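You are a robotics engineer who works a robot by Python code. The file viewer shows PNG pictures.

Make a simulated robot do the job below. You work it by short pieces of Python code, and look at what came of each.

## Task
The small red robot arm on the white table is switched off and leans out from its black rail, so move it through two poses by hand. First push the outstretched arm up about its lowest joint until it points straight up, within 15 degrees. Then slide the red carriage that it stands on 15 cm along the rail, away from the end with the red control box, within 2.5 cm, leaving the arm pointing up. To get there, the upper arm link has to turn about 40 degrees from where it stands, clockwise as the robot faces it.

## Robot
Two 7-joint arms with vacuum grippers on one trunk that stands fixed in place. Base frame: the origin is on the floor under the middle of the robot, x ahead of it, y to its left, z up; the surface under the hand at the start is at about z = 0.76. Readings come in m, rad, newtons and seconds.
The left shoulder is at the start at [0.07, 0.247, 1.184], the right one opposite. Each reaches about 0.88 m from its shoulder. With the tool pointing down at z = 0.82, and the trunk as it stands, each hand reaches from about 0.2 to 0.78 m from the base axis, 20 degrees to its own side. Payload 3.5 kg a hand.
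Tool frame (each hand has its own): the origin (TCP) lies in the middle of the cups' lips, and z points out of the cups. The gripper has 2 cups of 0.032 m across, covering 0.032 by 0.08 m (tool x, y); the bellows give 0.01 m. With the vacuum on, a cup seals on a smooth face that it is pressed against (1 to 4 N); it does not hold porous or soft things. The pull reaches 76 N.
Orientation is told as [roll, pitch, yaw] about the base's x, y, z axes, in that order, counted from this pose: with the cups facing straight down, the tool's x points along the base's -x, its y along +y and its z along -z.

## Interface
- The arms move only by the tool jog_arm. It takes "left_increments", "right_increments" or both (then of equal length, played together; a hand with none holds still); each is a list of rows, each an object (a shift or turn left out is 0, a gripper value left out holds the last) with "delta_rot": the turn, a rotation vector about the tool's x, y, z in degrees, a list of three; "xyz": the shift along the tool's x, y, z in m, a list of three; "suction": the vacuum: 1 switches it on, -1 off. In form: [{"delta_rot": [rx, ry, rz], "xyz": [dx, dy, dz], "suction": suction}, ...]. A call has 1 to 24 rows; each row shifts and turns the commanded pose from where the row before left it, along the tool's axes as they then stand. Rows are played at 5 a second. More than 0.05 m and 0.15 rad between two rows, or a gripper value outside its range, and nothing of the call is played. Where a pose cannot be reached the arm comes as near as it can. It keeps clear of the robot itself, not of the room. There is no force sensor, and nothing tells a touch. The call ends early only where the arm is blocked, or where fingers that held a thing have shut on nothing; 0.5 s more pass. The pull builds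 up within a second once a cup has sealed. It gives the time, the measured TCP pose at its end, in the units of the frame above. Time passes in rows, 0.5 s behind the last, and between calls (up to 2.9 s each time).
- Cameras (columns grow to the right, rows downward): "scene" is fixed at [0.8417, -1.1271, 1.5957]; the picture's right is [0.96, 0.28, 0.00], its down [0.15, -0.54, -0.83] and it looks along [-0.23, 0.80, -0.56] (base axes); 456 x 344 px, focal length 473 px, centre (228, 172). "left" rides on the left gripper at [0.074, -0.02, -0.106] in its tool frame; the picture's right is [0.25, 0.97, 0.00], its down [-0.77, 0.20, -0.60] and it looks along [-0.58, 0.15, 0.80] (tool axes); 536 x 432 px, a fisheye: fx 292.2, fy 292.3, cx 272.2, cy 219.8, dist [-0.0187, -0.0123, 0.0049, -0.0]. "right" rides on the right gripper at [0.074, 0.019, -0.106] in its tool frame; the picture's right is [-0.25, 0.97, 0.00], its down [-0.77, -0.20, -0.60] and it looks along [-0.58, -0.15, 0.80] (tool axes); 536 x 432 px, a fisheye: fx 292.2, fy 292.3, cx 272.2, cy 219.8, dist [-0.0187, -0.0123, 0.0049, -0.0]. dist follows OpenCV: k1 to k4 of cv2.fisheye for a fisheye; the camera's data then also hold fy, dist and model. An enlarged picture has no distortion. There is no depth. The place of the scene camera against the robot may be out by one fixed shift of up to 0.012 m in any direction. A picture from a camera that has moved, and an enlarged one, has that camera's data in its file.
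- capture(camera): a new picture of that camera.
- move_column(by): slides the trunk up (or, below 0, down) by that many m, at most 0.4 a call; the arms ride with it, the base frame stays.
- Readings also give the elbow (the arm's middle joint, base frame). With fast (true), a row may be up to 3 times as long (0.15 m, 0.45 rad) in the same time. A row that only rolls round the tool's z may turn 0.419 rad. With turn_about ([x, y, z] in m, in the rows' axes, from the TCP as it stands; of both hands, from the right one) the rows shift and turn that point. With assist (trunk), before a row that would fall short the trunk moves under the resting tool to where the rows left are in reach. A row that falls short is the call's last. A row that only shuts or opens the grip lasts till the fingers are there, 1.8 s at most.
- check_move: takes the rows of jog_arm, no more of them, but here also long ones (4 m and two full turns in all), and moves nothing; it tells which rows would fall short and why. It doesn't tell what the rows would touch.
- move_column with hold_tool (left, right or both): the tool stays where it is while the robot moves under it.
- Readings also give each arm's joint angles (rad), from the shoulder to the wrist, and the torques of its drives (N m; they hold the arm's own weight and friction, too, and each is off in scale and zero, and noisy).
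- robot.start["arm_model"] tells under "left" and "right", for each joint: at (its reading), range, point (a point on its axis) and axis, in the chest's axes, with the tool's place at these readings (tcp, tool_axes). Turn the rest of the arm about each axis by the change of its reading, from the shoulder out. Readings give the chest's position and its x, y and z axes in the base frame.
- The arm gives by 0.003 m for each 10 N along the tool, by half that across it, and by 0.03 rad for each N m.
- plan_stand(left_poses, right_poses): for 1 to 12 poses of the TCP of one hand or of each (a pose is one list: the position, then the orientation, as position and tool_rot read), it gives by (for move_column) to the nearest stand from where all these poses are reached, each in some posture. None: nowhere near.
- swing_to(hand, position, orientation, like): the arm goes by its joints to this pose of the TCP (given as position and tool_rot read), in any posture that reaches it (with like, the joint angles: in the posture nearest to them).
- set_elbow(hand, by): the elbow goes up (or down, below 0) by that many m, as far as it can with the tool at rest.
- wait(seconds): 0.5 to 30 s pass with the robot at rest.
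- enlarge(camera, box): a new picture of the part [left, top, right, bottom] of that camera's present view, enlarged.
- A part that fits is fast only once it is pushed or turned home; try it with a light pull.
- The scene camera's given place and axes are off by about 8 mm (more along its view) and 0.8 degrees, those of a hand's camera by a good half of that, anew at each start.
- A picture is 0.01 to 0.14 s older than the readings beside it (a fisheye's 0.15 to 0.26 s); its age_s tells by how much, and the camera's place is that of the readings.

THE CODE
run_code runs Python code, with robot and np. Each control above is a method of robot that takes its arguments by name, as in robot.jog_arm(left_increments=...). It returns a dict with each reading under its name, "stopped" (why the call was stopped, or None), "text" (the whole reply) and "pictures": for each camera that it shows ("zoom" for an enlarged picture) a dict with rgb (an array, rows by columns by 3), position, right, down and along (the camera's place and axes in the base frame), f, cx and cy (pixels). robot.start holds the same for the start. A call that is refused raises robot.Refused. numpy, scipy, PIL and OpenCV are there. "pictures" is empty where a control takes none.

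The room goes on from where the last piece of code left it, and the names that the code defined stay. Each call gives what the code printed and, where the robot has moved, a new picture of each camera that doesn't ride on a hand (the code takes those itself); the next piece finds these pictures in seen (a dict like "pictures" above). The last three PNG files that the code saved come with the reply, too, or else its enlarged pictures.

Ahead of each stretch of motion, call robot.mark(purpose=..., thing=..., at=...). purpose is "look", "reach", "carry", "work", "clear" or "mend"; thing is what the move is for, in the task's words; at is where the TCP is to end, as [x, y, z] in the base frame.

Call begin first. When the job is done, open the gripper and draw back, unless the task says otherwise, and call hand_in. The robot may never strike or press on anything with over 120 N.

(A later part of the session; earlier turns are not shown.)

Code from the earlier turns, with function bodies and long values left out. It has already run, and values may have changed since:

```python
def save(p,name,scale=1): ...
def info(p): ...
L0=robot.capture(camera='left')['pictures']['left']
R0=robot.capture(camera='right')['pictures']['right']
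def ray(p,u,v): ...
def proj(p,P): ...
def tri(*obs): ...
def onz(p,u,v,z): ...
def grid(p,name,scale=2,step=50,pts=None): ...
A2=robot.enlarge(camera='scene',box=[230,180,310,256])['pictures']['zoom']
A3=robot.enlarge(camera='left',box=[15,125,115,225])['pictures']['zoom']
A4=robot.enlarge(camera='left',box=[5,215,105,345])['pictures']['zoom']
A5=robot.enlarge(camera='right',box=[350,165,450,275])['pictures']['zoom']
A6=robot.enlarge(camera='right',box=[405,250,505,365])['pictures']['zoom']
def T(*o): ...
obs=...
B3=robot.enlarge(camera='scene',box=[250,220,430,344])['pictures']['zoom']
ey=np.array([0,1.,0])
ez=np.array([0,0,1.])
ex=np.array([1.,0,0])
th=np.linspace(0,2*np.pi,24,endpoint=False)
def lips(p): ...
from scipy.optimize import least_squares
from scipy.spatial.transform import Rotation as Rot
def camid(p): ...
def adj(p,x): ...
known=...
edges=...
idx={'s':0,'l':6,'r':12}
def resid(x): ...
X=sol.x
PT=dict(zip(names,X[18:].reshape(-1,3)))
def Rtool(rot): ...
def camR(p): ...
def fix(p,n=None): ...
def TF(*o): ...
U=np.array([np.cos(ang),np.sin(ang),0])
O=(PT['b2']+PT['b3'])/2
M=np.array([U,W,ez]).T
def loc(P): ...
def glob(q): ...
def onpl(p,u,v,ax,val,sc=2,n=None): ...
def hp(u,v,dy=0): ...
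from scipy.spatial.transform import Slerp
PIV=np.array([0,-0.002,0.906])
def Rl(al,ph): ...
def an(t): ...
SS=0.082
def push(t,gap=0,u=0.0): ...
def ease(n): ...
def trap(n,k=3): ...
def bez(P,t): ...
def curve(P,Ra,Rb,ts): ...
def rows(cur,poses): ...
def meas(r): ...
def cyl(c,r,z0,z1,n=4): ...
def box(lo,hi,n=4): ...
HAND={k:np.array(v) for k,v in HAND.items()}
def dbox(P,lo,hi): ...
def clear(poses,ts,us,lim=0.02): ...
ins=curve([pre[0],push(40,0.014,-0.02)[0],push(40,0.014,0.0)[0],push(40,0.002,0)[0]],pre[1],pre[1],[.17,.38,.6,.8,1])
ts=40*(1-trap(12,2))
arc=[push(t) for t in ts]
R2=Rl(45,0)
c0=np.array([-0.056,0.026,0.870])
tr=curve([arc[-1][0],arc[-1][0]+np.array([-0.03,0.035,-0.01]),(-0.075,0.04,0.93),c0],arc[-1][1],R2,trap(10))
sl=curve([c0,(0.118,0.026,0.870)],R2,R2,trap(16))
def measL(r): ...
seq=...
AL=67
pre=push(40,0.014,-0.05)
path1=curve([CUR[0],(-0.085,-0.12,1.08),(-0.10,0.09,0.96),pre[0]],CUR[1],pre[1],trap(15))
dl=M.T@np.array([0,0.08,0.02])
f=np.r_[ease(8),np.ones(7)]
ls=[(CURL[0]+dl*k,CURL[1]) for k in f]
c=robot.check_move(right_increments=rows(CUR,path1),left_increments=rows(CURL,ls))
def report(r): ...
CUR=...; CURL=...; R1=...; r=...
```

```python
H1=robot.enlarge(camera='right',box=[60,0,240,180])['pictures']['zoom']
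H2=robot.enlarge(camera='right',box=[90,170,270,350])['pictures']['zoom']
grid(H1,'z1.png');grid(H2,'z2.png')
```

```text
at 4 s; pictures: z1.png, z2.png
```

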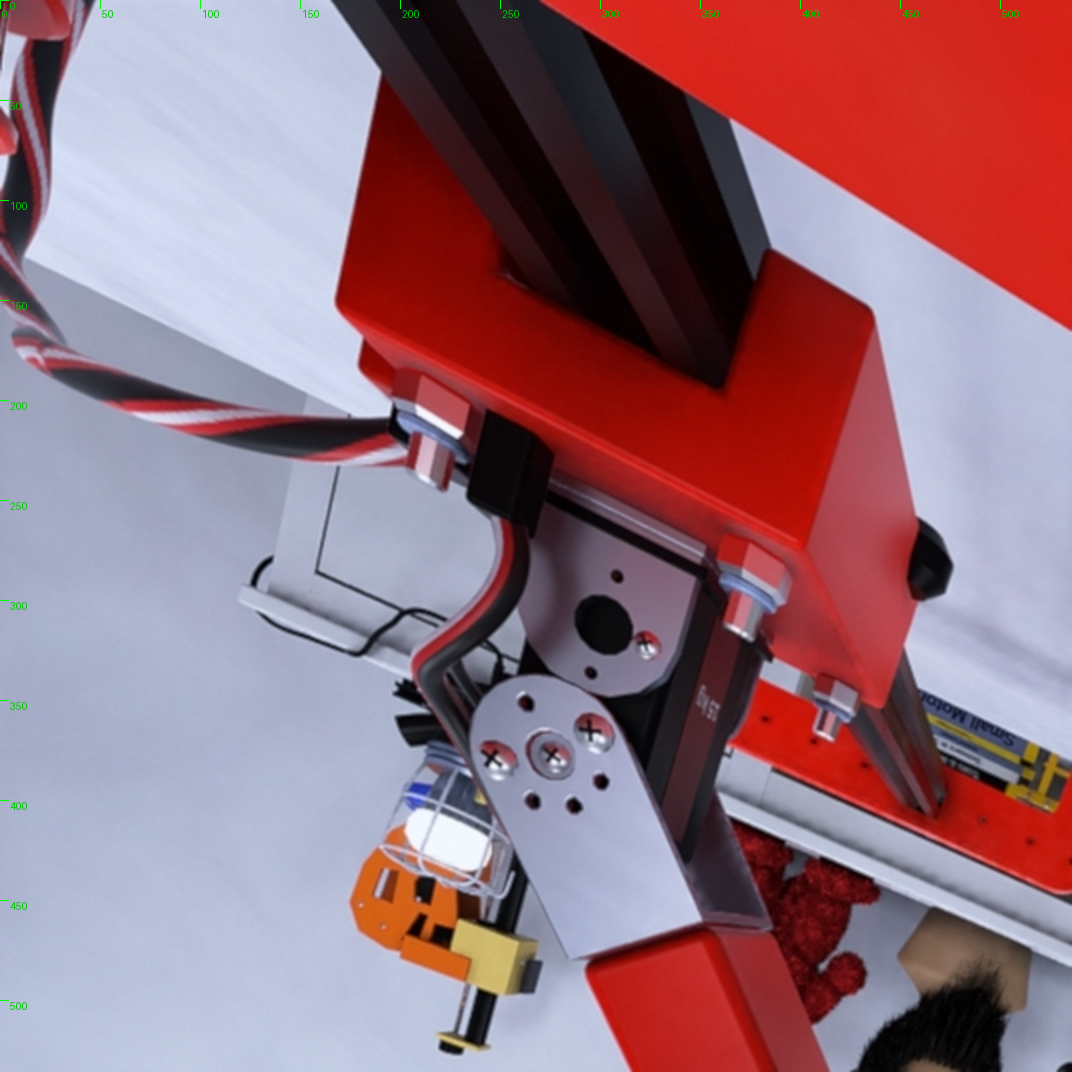

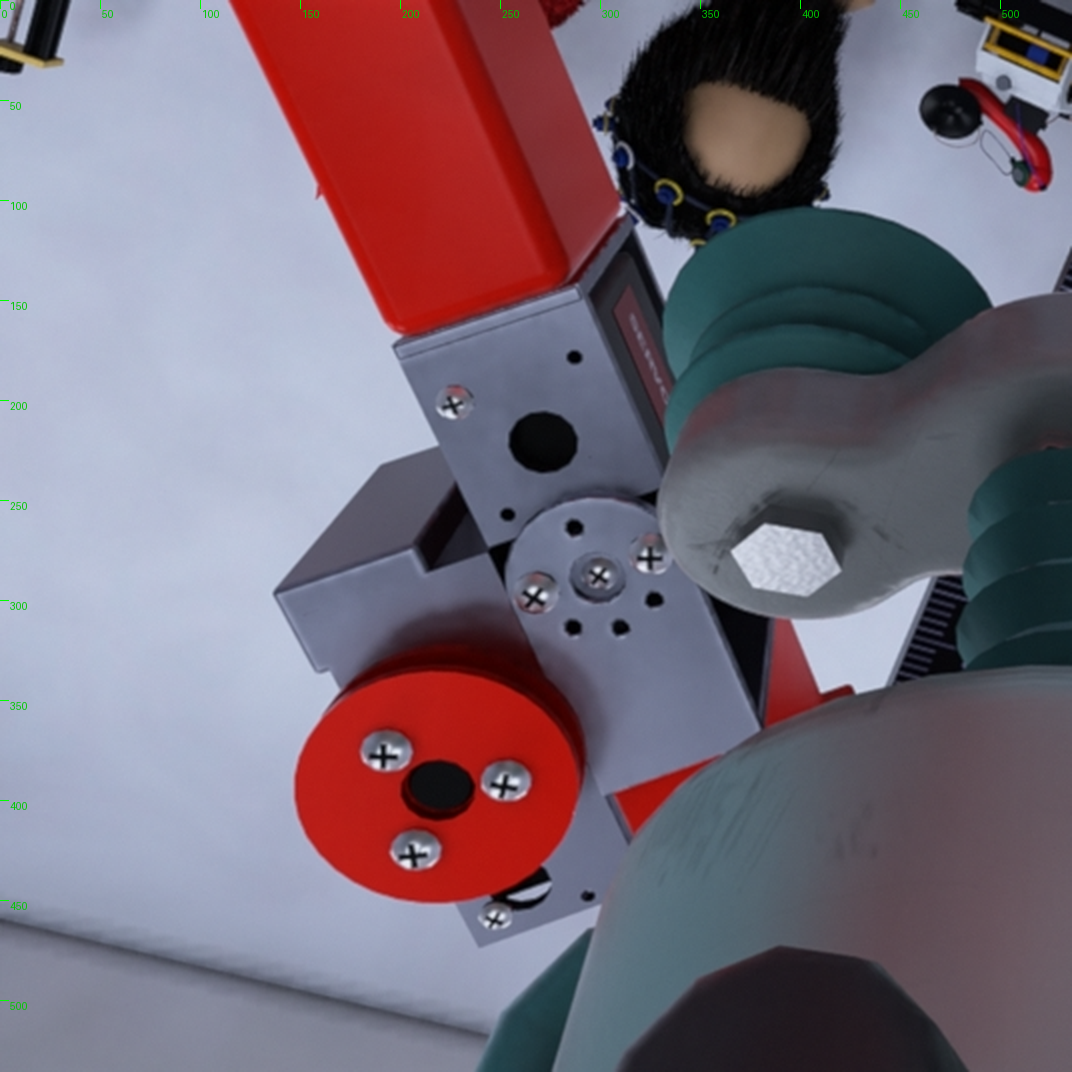

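```python
for p in (H1,H2,R1): p['cam']='r'
_camid=camid
def camid(p): return p.get('cam') or _camid(p)
def fixx(p,x):
    n=camid(p);c=x[idx[n]:idx[n]+6]
    if n=='s': return adj(p,c)
    D=camR(p)@camR(L0 if n=='l' else R0).T
    return adj(p,np.r_[D@c[:3],D@c[3:]])
obs['b1'].append((H1,428,484));obs['b2'].append((H1,739,636))
obs.update({'b4':[(A2,577,426),(H1,824,737)],
'piv':[(A3,555,595),(H1,552,755)],'elb':[(A3,578,1041),(A4,718,254),(H2,598,576)],
'screw':[(A3,526,926),(A5,990,978),(H2,454,404)],'wheel':[(A4,607,308),(A6,468,322),(H2,438,790)],
'bu':[(A3,617,709),(A5,719,659),(H1,702,924)],'ctw':[(A3,803,592),(A5,668,411),(H1,803,547)],'cbw':[(A3,872,544),(H1,873,313)],'ctc':[(A3,603,419),(H1,336,304),(A2,286,344)]})
names=list(obs);P0=np.array([TF(*obs[k])[0] for k in names])
def resid(x):
    r=[]
    for n,(sp,sr) in {'s':(0.010,0.8),'l':(0.004,0.4),'r':(0.004,0.4)}.items():
        c=x[idx[n]:idx[n]+6];r+=list(c[:3]/sp)+list(c[3:]/np.radians(sr))
    P=x[18:].reshape(-1,3);cache={}
    def F(p):
        if id(p) not in cache: cache[id(p)]=fixx(p,x)
        return cache[id(p)]
    def e(p,u,v,Q,s):
        o,d=ray(F(p),u,v);return list(np.cross(Q-o,d)/s)
    for k,Q in zip(names,P):
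        for p,u,v in obs[k]: r+=e(p,u/2,v/2,Q,0.0005)
    for p,u,v,Q in known: r+=e(p,u,v,Q,0.001)
    for p,c,uv in edges:
        for u,v in uv:
            o,d=ray(F(p),u/2,v/2);Y=o+d*(c[2]-o[2])/d[2]
            r.append((np.linalg.norm(Y-c)-0.016)/0.0015)
    return np.array(r)
sol=least_squares(resid,np.r_[X[:18],P0.ravel()],loss='soft_l1',x_scale=0.005,max_nfev=25)
X=sol.x;print(sol.cost,np.abs(sol.fun).max())
for n,i in idx.items(): print(n,np.round(X[i:i+3],4),np.round(np.degrees(X[i+3:i+6]),2))
PT=dict(zip(names,X[18:].reshape(-1,3)))
for k in PT: print(k,loc(PT[k]))
print('notch',onpl(H1,722,390,0,-0.039),onpl(H1,503,275,0,-0.039))
print('rail top edges',onpl(H1,500,232,1,-0.0115),onpl(H1,335,0,1,-0.0115),'bottom edge',onpl(H1,732,120,1,0.0085),onpl(H1,770,248,1,0.0085))
print('rail far',onpl(B3,596,668,1,0.0085),onpl(A2,298,218,1,0.0085),onpl(A2,233,237,1,-0.0115))
```

```text
27.04797685293794 2.1576062613608005
s [-0.0142  0.0147  0.0012] [-0.52 -0.75  0.25]
l [-0.003   0.0044 -0.0059] [-0.03 -0.67 -0.38]
r [ 0.0001 -0.0007 -0.0051] [ 0.25  0.22 -0.29]
b1 [-0.0309 -0.0186  0.8827]
b2 [-0.0311  0.0196  0.8832]
b3 [ 0.0309 -0.0187  0.8824]
knob [-0.0736 -0.051   0.878 ]
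mark [-0.0677 -0.0629  0.8781]
gn [-0.0164  0.1036  1.0693]
gf [0.0126 0.1034 1.0692]
sn [-0.0164  0.0875  1.0553]
sf [0.0125 0.0875 1.0553]
sqtop [0.0481 0.1243 1.0597]
ball [0.0052 0.1045 0.7839]
pc1 [-0.1496 -0.163   0.7905]
pc2 [-0.0319 -0.1628  0.7906]
pc3 [-0.0314 -0.3994  0.7898]
store [-0.1214 -0.3114  0.7944]
play [-0.1214 -0.3461  0.7938]
swO [-0.0751 -0.1286  0.8857]
sqfar [0.0511 0.431  0.7601]
hex [-0.2223 -0.274   0.7628]
tie [ 0.0038 -0.019   0.7948]
b4 [0.0331 0.0186 0.8841]
piv [-0.0235 -0.001   0.9084]
elb [-0.0237  0.0671  0.991 ]
screw [-0.0222  0.0456  0.976 ]
wheel [-0.0301  0.0586  1.0192]
bu [-0.0238  0.0237  0.9226]
ctw [-0.0389  0.0264  0.8723]
cbw [-0.0395  0.0268  0.8451]
ctc [-0.0378 -0.0257  0.8726]
notch [-0.039   0.0133  0.8605] [-0.039  -0.0107  0.8609]
rail top edges [-0.0396 -0.0115  0.8574] [-0.0654 -0.0115  0.8572] bottom edge [-0.0418  0.0085  0.8367] [-0.024   0.0085  0.8377]
rail far [0.3426 0.0085 0.8624] [-0.094   0.0085  0.8628] [-0.0944 -0.0115  0.8627]
at 4 s; pictures: none, as the robot has not moved
```

```python
PIV=np.array([0,-0.0005,0.908]);SS=0.080
ins=curve([CUR[0],push(40,0.014,-0.02)[0],push(40,0.013,-0.002)[0],push(40,0.005,-0.002)[0]],CUR[1],CUR[1],[.12,.33,.58,.83,1])
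ts=40*(1-trap(13,2));arc=[push(t,0.003*t/40,-0.002) for t in ts]
c=robot.check_move(right_increments=rows(CUR,ins+arc));print(c['text'])
if c['text'].startswith('every'):
    robot.mark(purpose='reach',thing='upper arm link of the small red robot arm',at=glob(ins[-1][0]).tolist())
    r=robot.jog_arm(right_increments=rows(CUR,ins));CUR=ins[-1];report(r)
    if not r['stopped'] and np.linalg.norm(meas(r)[0]-CUR[0])<0.004:
        robot.mark(purpose='work',thing='push the small red arm up about its lowest joint',at=glob(arc[-1][0]).tolist())
        r=robot.jog_arm(right_increments=rows(CUR,arc));CUR=arc[-1];report(r)
    R2p=robot.capture(camera='right')['pictures']['right'];R2p['cam']='r'
    pts=[glob(PIV+s*ez-0.0235*ex) for s in (0,0.107)]+[PT['b2'],PT['b1']]
    grid(fix(R2p),'z1.png',pts=pts)
    E=robot.enlarge(camera='scene',box=[190,90,390,270])['pictures']['zoom'];grid(fix(E),'z2.png',pts=[PT[k] for k in ('b1','b3','b4','knob','mark','sqtop','ball','swO')]+[glob(PIV+s*ez+0.022*ex) for s in (0,0.107,0.226)])
```

```text
every row is in reach
t: 4.8
left_position: [0.529, 0.1006, 1.1266]
left_tool_rot: [-0.001, 0.0, 0.0]
left_joint angles: [2.59, 0.031, 0.565, 1.695, 0.522, -0.916, 0.056]
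left_joint torques: [13.52, 3.32, 2.56, -7.64, 0.14, -0.1, 0.03]
left_elbow: [0.277, 0.2456, 1.4717]
right_position: [0.7531, -0.2118, 0.9348]
right_tool_rot: [-0.992, -0.787, 0.305]
right_joint angles: [1.677, -0.288, 0.323, 0.845, 1.194, 0.157, -0.131]
right_joint torques: [25.86, 1.11, -0.39, -3.98, 0.92, 0.69, 0.02]
right_elbow: [0.4131, -0.1359, 1.1881]
right joints allow a turn about the tool's z of: [6.283, -2.967]
trunk travel left (down, up): [-0.68, 0.16]
chest position: [0.0007, 0.001, 1.1838]
chest axes: [[1.0, 0.0, 0.0], [0.0, 1.0, 0.0001], [0.0, -0.0001, 1.0]]
local [-0.0102  0.0917  0.9348] err [-0.0021 -0.0013 -0.0004] [ 0.17 -0.22  0.15]
t: 7.8
left_position: [0.5292, 0.1014, 1.1266]
left_tool_rot: [-0.001, 0.0, 0.0]
left_joint angles: [2.59, 0.031, 0.565, 1.695, 0.522, -0.915, 0.056]
left_joint torques: [12.84, 3.83, 2.68, -6.8, 0.06, 0.03, 0.08]
left_elbow: [0.2792, 0.2393, 1.4757]
right_position: [0.7281, -0.246, 0.988]
right_tool_rot: [-0.003, -1.168, -0.833]
right_joint angles: [1.88, -0.134, 0.492, 1.183, 1.276, 0.297, 0.618]
right_joint torques: [24.09, 4.84, -0.46, -3.16, 1.66, 0.2, 0.05]
right_elbow: [0.4144, -0.1849, 1.2636]
right joints allow a turn about the tool's z of: [2.443, -2.094]
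trunk travel left (down, up): [-0.68, 0.16]
chest position: [0.0004, 0.0005, 1.1849]
chest axes: [[1.0, 0.0, -0.0002], [0.0, 1.0, -0.0008], [0.0002, 0.0008, 1.0]]
local [-0.0017  0.0502  0.988 ] err [0.0003 0.0002 0.    ] [0.2  0.08 0.01]
at 8 s; pictures: scene, z1.png, z2.png
```

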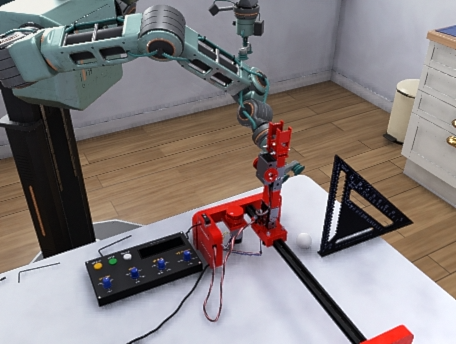

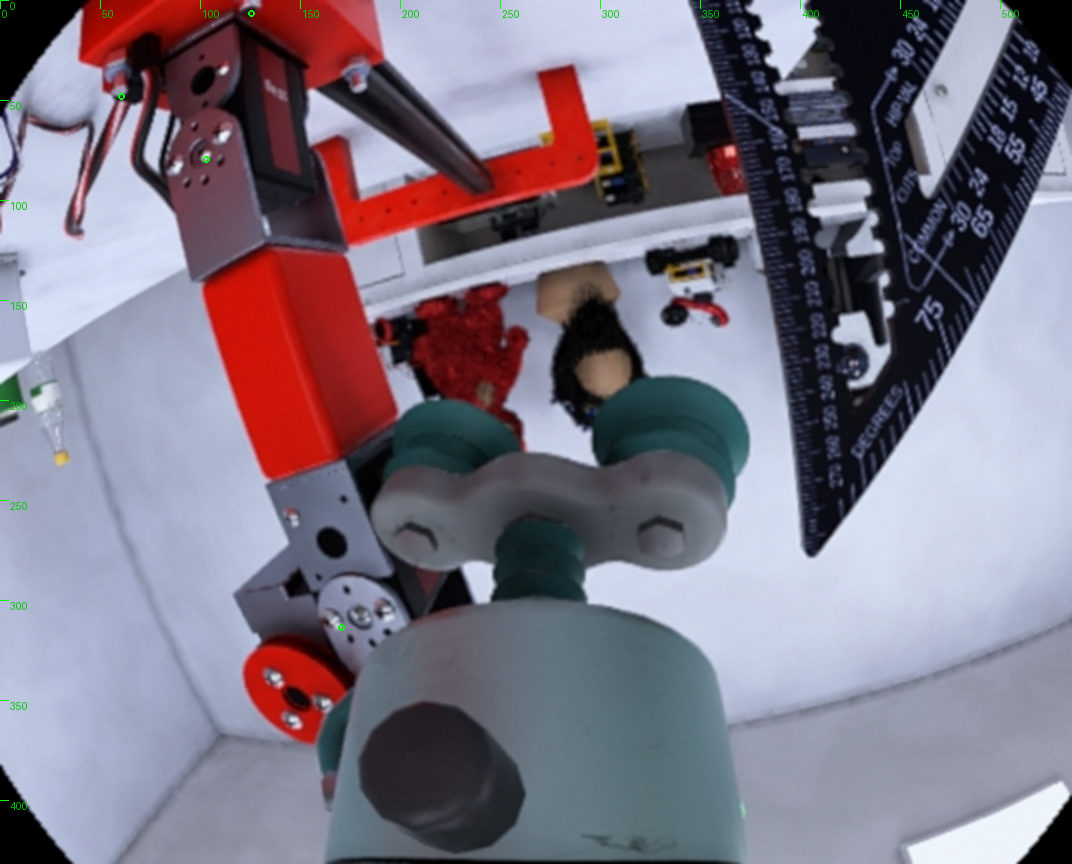

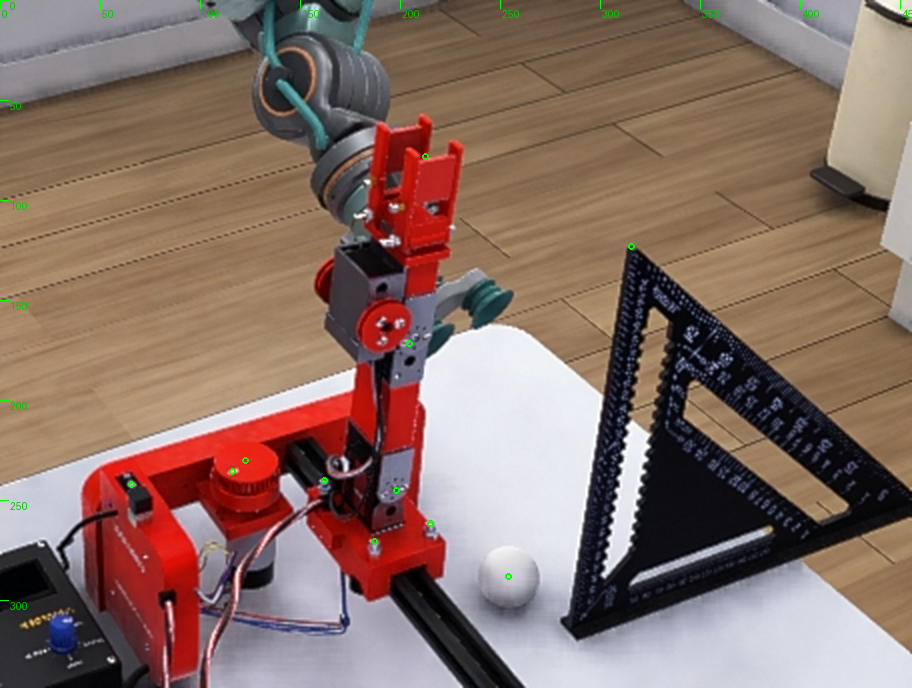

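```python
e=onpl(R2p,361,615,0,-0.0237);p0=onpl(R2p,205,156,0,-0.0237);print(e,p0,np.degrees(np.arctan2(e[1]-p0[1],e[2]-p0[2])))
R2=Rl(45,0);c0=np.array([-0.058,0.027,0.8745])
tr=curve([CUR[0],CUR[0]+np.array([-0.03,0.025,-0.008]),(-0.072,0.038,0.93),c0],CUR[1],R2,trap(10))
print(clear([(p-0.004*ez,R) for p,R in tr],[2.5]*99,[0]*99))
sl=curve([c0,(0.12,0.027,0.8745)],R2,R2,trap(14))
c=robot.check_move(right_increments=rows(CUR,tr+sl));print(c['text'])
if c['text'].startswith('every'):
    robot.mark(purpose='reach',thing='red carriage',at=glob(c0).tolist())
    r=robot.jog_arm(right_increments=rows(CUR,tr));CUR=tr[-1];report(r)
    R3=robot.capture(camera='right')['pictures']['right'];R3['cam']='r'
    grid(fix(R3),'z1.png',pts=[PT[k] for k in ('b1','b2','piv','ctw','ctc','cbw','mark')])
    E=robot.enlarge(camera='scene',box=[190,90,390,270])['pictures']['zoom'];grid(fix(E),'z2.png',pts=[PT[k] for k in ('b1','b3','b4','knob','mark','sqtop','ball','swO')]+[glob(PIV+s*ez+0.022*ex) for s in (0,0.107,0.226)])
    E2=robot.enlarge(camera='scene',box=[205,160,305,250])['pictures']['zoom'];grid(E2,'z3.png')
```

```text
[-0.0237  0.0061  1.0121] [-2.370e-02 -7.000e-04  9.071e-01] 3.705409306127957
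{('cupA', 'knob'): 0.017, ('cupA', 'rail'): 0.0042, ('cupA', 'car'): 0.0142, ('cupA', 'link'): -0.0007, ('cupA', 'fore'): 0.0182, ('cupB', 'car'): 0.0184, ('bar', 'leg'): 0.0167, ('bar', 'knob'): 0.02, ('bar', 'rail'): 0.0091, ('bar', 'car'): 0.0182, ('bar', 'link'): 0.0021, ('bar', 'fore'): 0.0134}
every row is in reach
t: 10.1
left_position: [0.5292, 0.1005, 1.1266]
left_tool_rot: [-0.001, 0.0, 0.0]
left_joint angles: [2.59, 0.031, 0.565, 1.695, 0.52, -0.915, 0.056]
left_joint torques: [13.2, 3.53, 2.67, -7.22, 0.09, -0.06, 0.06]
left_elbow: [0.2792, 0.2393, 1.4757]
right_position: [0.6751, -0.2199, 0.8729]
right_tool_rot: [-0.004, -0.785, -0.832]
right_joint angles: [1.799, -0.028, 0.602, 1.3, 1.133, 0.183, 0.628]
right_joint torques: [24.65, 1.96, 2.53, -2.36, 0.67, 0.54, 0.02]
right_elbow: [0.4228, -0.2189, 1.2407]
right joints allow a turn about the tool's z of: [2.618, -2.793]
trunk travel left (down, up): [-0.68, 0.16]
chest position: [-0.0002, 0.0006, 1.185]
chest axes: [[1.0, 0.0, -0.0003], [0.0, 1.0, 0.0001], [0.0003, -0.0001, 1.0]]
local [-0.0567  0.0286  0.8729] err [ 0.0013  0.0016 -0.0016] [ 0.21  0.02 -0.02]
at 10 s; pictures: scene, z1.png, z2.png, z3.png
```

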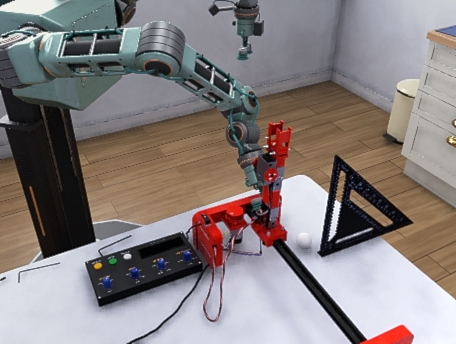

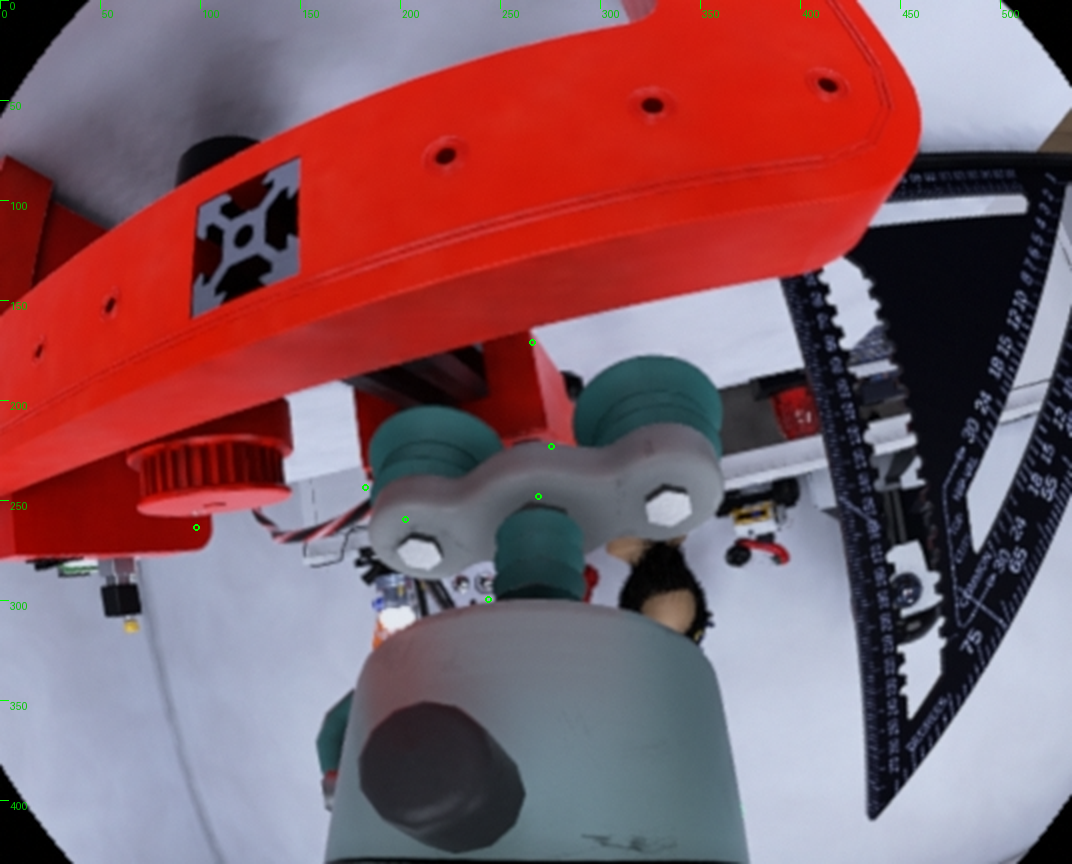

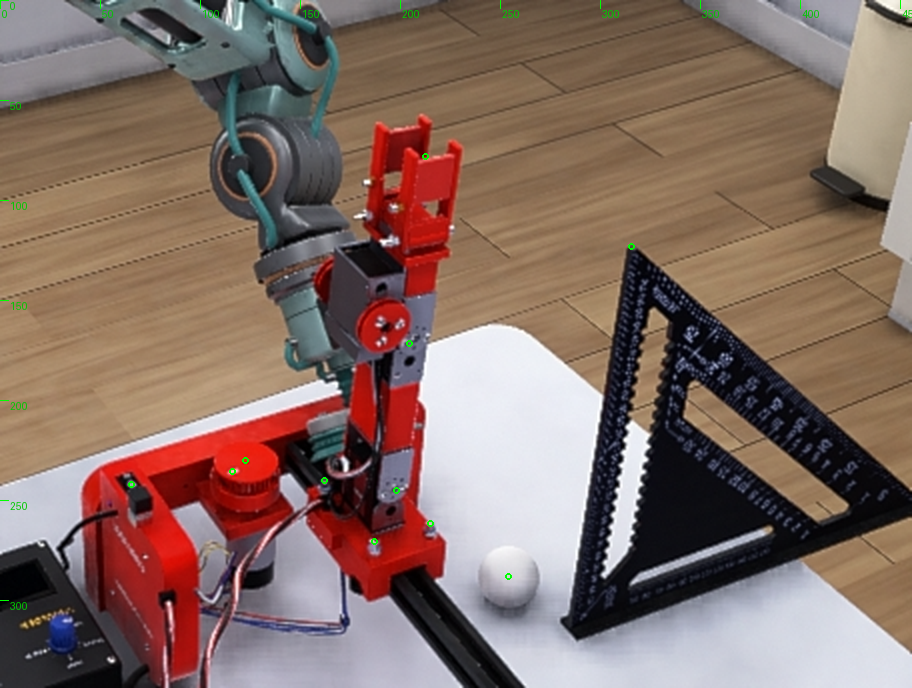

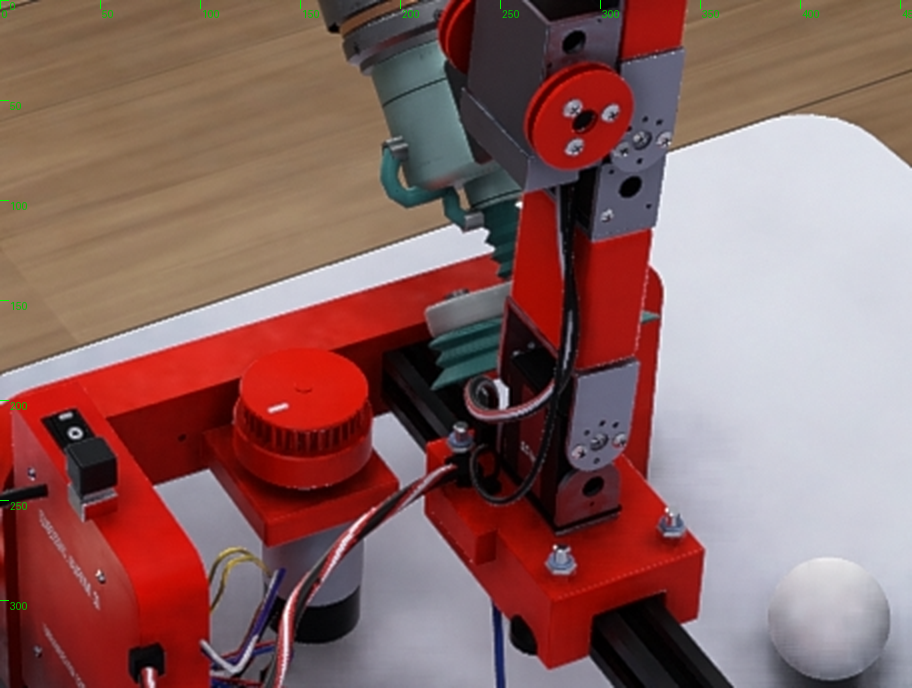

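```python
cz=loc(fix(R3)['position']);lt=onpl(R3,400,362,0,-0.098);lt2=onpl(R3,330,283,0,-0.118)
print(cz,lt,lt2,onpl(R3,246,236,0,-0.118),onpl(R3,191,318,0,-0.118),onpl(R3,299,272,0,-0.118))
end=np.array([0.120,0.027,0.8745])
sl=curve([c0,end],R2,R2,np.r_[np.array([0.005,0.012,0.02])/0.178,0.02/0.178+(1-0.02/0.178)*np.cumsum([9,11,13,14,14,14,14,14,14,14,12,9,6])/158])
if cz[2]-max(lt[2],lt2[2])>0.012:
    robot.mark(purpose='work',thing='slide the red carriage 15 cm along the rail',at=glob(end).tolist())
    r=robot.jog_arm(right_increments=rows(CUR,sl));CUR=sl[-1];report(r)
    R4=robot.capture(camera='right')['pictures']['right'];R4['cam']='r'
    grid(fix(R4),'z1.png',pts=[PT[k]+0.15*U for k in ('ctw','ctc','cbw')])
    E=robot.enlarge(camera='scene',box=[190,120,420,320])['pictures']['zoom'];grid(fix(E),'z2.png',pts=[PT[k] for k in ('knob','mark','sqtop','ball','swO')]+[glob(PIV+s*ez+0.172*ex) for s in (0,0.107,0.226)])
    E3=robot.enlarge(camera='scene',box=[260,205,360,305])['pictures']['zoom'];grid(fix(E3),'z3.png',pts=[PT[k]+0.15*U for k in ('b1','b3','b4')])
```

```text
[-0.1796  0.0473  0.8924] [-0.098   0.0141  0.8626] [-0.118   0.0134  0.8564] [-0.118  -0.0012  0.8431] [-0.118  -0.0124  0.853 ] [-0.118   0.0086  0.853 ]
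t: 13.6
left_position: [0.5293, 0.1008, 1.1265]
left_tool_rot: [-0.001, 0.0, 0.0]
left_joint angles: [2.59, 0.031, 0.565, 1.695, 0.52, -0.915, 0.056]
left_joint torques: [13.12, 3.63, 2.66, -7.3, 0.1, -0.07, 0.05]
left_elbow: [0.2792, 0.2393, 1.4757]
right_position: [0.7923, -0.351, 0.8762]
right_tool_rot: [-0.004, -0.785, -0.834]
right_joint angles: [1.592, 0.03, 0.391, 0.597, 0.852, -0.12, 0.176]
right_joint torques: [28.31, 2.67, -1.21, -4.68, 0.57, 1.04, -0.08]
right_elbow: [0.4278, -0.245, 1.1628]
right joints allow a turn about the tool's z of: [5.411, -5.585]
trunk travel left (down, up): [-0.68, 0.16]
chest position: [-0.0002, 0.0009, 1.185]
chest axes: [[1.0, 0.0, -0.0003], [0.0, 1.0, -0.0002], [0.0003, 0.0002, 1.0]]
local [0.1192 0.0271 0.8762] err [-0.0008  0.0001  0.0017] [0.29 0.02 0.06]
at 14 s; pictures: scene, z1.png, z2.png, z3.png
```

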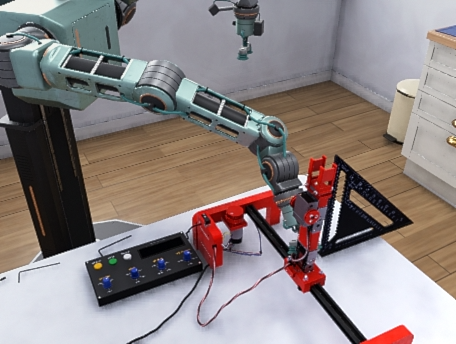

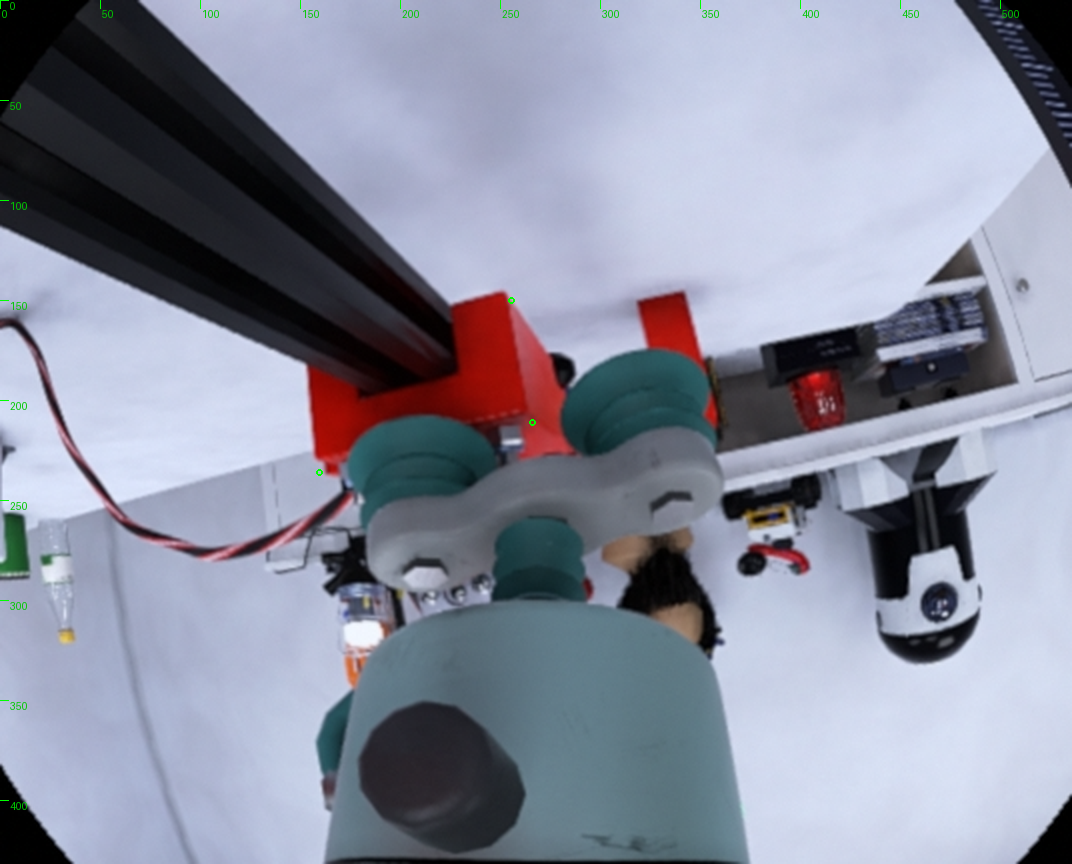

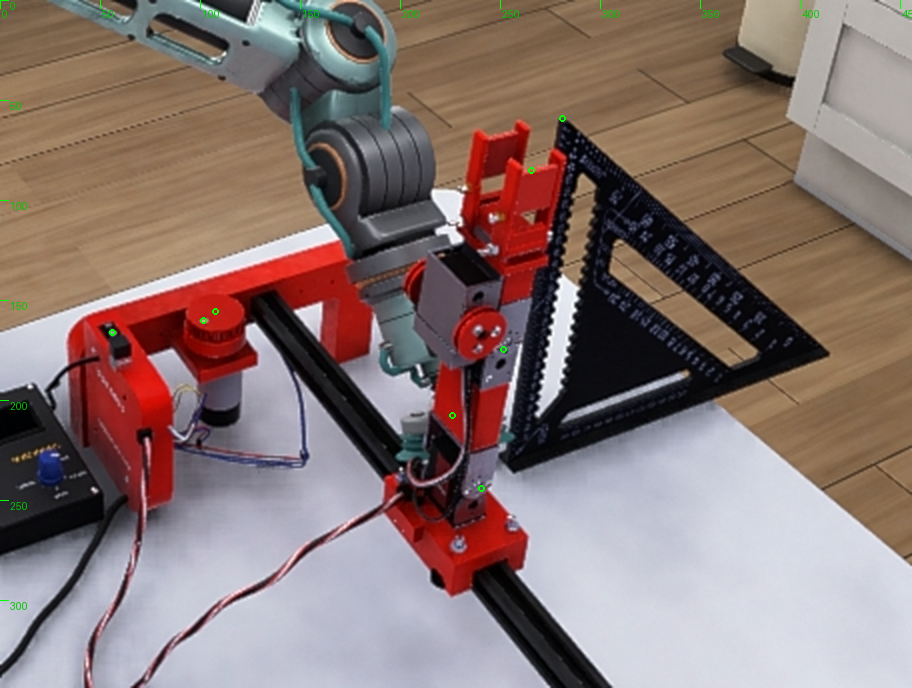

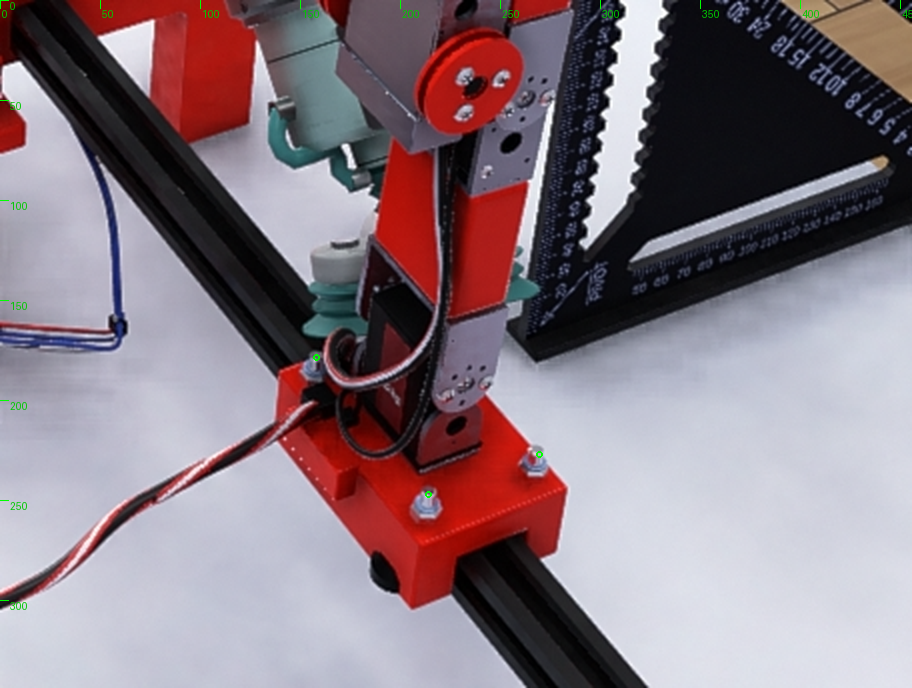

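```python
goal=np.array([0.01,0.0,0.99])
out=curve([CUR[0],CUR[0]+np.array([-0.05,0,0.04]),goal],R2,R2,trap(8))
c=robot.check_move(right_increments=rows(CUR,out));print(c['text'],clear(out,[3]*99,[0.15]*99,0.03))
if c['text'].startswith('every'):
    robot.mark(purpose='clear',thing='red carriage',at=glob(goal).tolist())
    r=robot.jog_arm(right_increments=rows(CUR,out));CUR=out[-1];report(r)
R5=robot.capture(camera='right')['pictures']['right'];R5['cam']='r'
grid(fix(R5),'z1.png',pts=[PT[k]+0.15*U for k in ('b1','b2','piv')]+[PT['piv']+0.15*U+0.107*ez,PT['ball'],PT['sqtop']])
E=robot.enlarge(camera='scene',box=[70,110,430,344])['pictures']['zoom'];grid(fix(E),'z2.png',scale=3,pts=[PT[k] for k in ('mark','sqtop','sqfar','ball','pc1','pc2','pc3','hex')])
E4=robot.enlarge(camera='scene',box=[250,148,380,300])['pictures']['zoom'];grid(fix(E4),'z3.png',scale=3)
```

```text
every row is in reach {('cupA', 'rail'): 0.0125, ('cupA', 'car'): 0.0042, ('cupA', 'servo'): -0.001, ('cupA', 'link'): 0.0145, ('cupB', 'car'): 0.0117, ('cupB', 'servo'): 0.0275, ('bar', 'rail'): 0.0174, ('bar', 'car'): 0.008, ('bar', 'servo'): 0.0039, ('bar', 'link'): 0.0163, ('box', 'link'): 0.0208}
t: 15.6
left_position: [0.5291, 0.1004, 1.1266]
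left_tool_rot: [-0.001, 0.0, 0.0]
left_joint angles: [2.588, 0.031, 0.565, 1.695, 0.52, -0.913, 0.058]
left_joint torques: [13.53, 4.21, 2.78, -7.04, 0.08, -0.02, 0.06]
left_elbow: [0.2792, 0.2393, 1.4757]
right_position: [0.702, -0.2866, 0.9917]
right_tool_rot: [-0.001, -0.786, -0.832]
right_joint angles: [2.039, 0.126, 0.595, 1.372, 1.112, 0.087, 0.438]
right_joint torques: [23.42, -0.45, 2.86, -3.38, 0.64, 0.44, -0.03]
right_elbow: [0.4003, -0.2742, 1.3226]
right joints allow a turn about the tool's z of: [2.793, -3.491]
trunk travel left (down, up): [-0.68, 0.16]
chest position: [-0.0003, 0.0005, 1.1855]
chest axes: [[1.0, 0.0, -0.0001], [0.0, 1.0, 0.0002], [0.0001, -0.0002, 1.0]]
local [0.0108 0.0036 0.9917] err [0.0008 0.0036 0.0017] [ 0.04 -0.03 -0.02]
at 16 s; pictures: scene, z1.png, z2.png, z3.png
```

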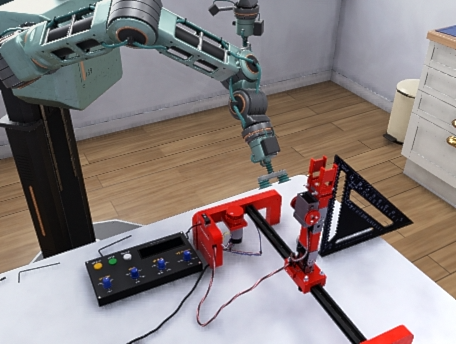

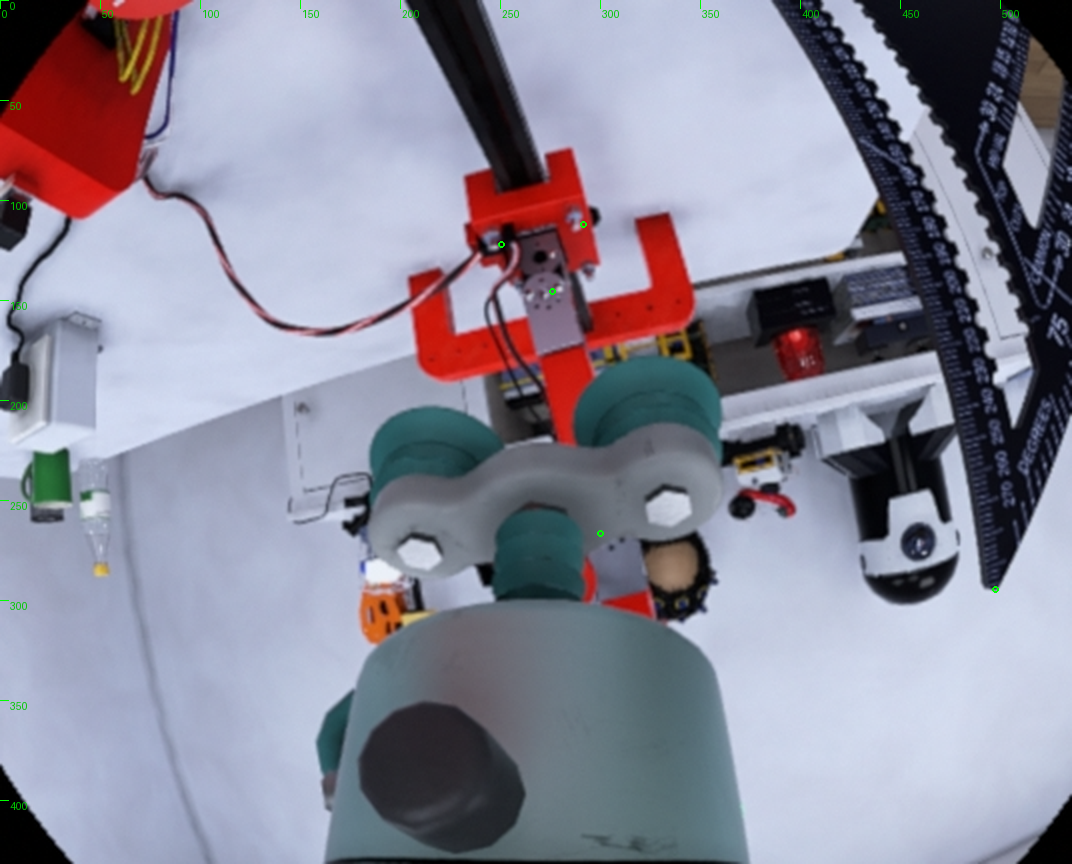

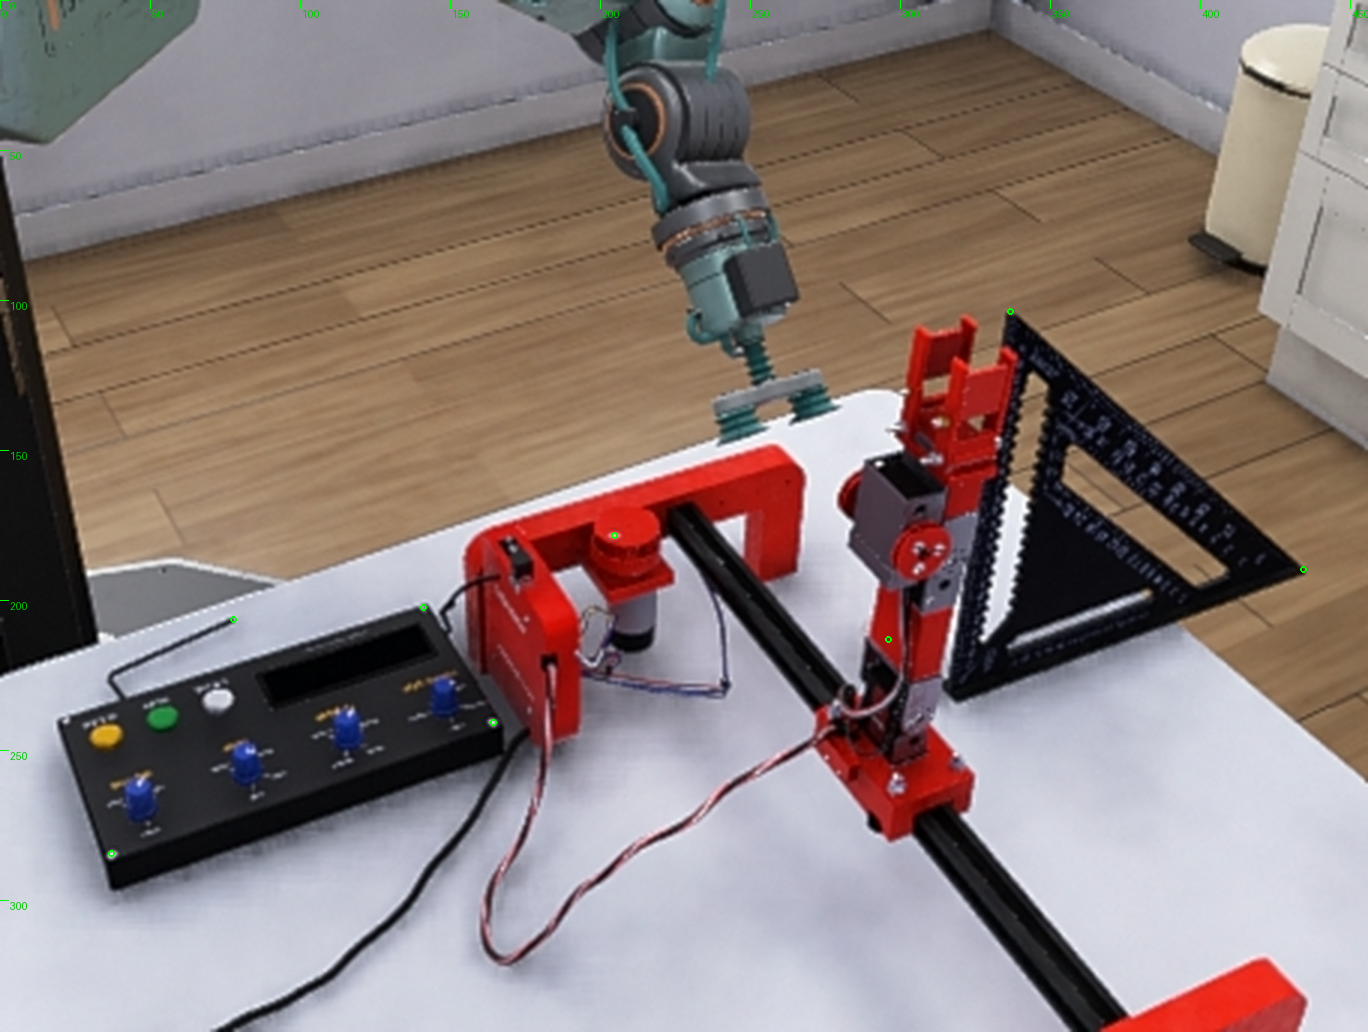

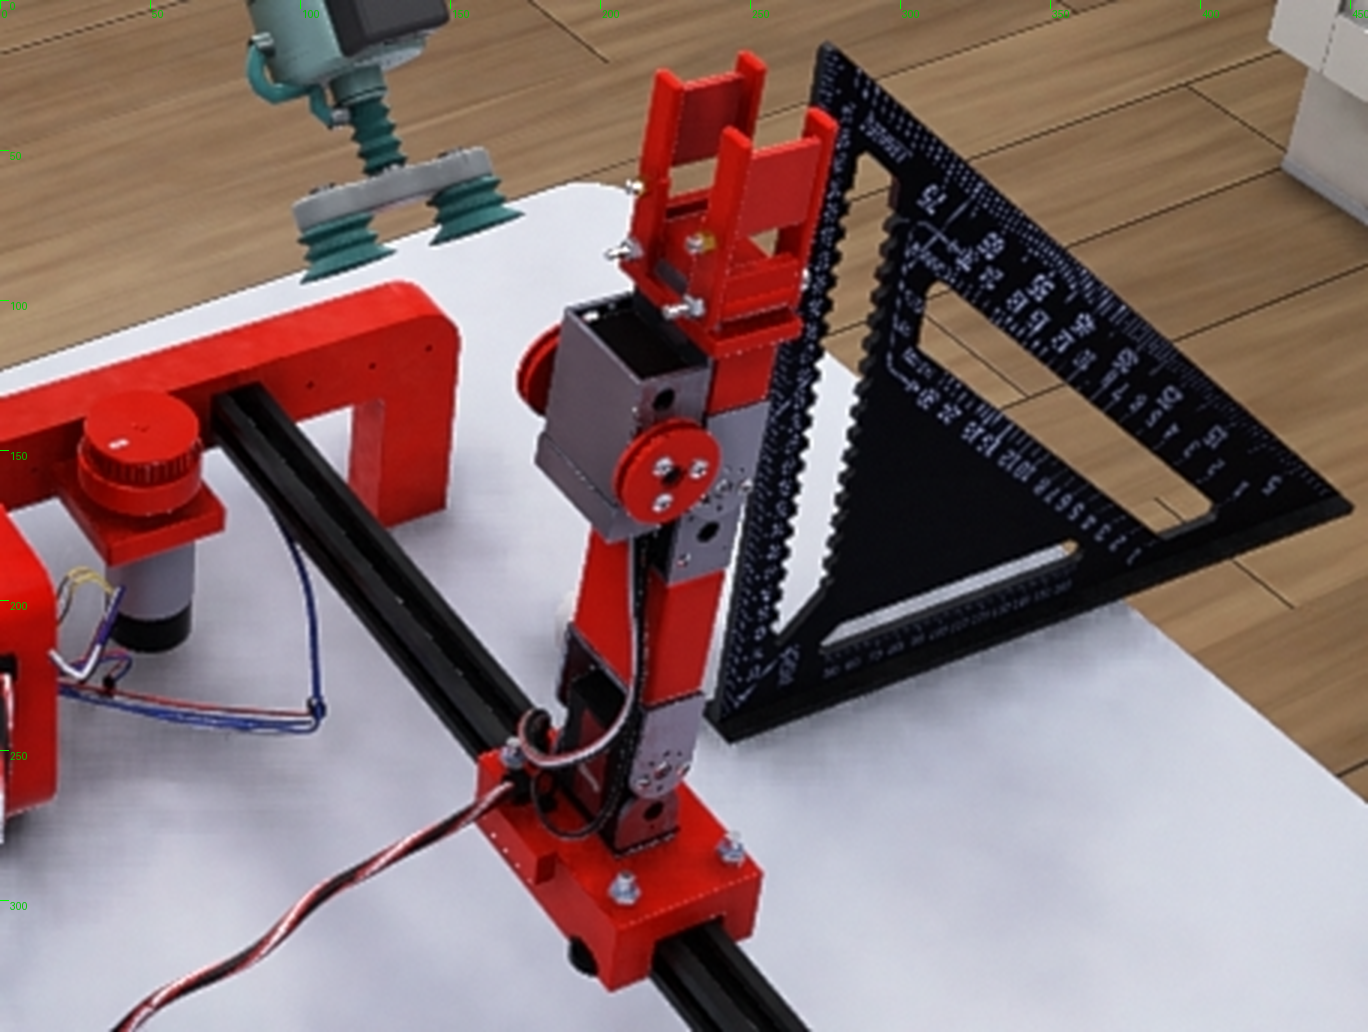

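```python
b=onpl(E4,625,877,2,PT['b3'][2],sc=3);b0=onpl(A2,444,469,2,PT['b3'][2]);d=b-b0;print('travel',d)
p0=onpl(E4,662,772,0,0.022+d[0],sc=3);e=onpl(E4,727,486,0,0.022+d[0],sc=3);t=onpl(E4,786,146,0,0.02+d[0],sc=3)
print(p0,e,t,[np.degrees(np.arctan2(*(a-b)[1:])) for a,b in ((e,p0),(t,e))])
```

```text
travel [1.509e-01 1.000e-04 0.000e+00]
[ 0.1729 -0.0033  0.911 ] [0.1729 0.004  1.0188] [0.1709 0.0073 1.131 ] [np.float64(3.8740408440224576), np.float64(1.6846843178962903)]
at 16 s; pictures: none, as the robot has not moved
```

Request:
hand_in()

```text
Handed in.
```

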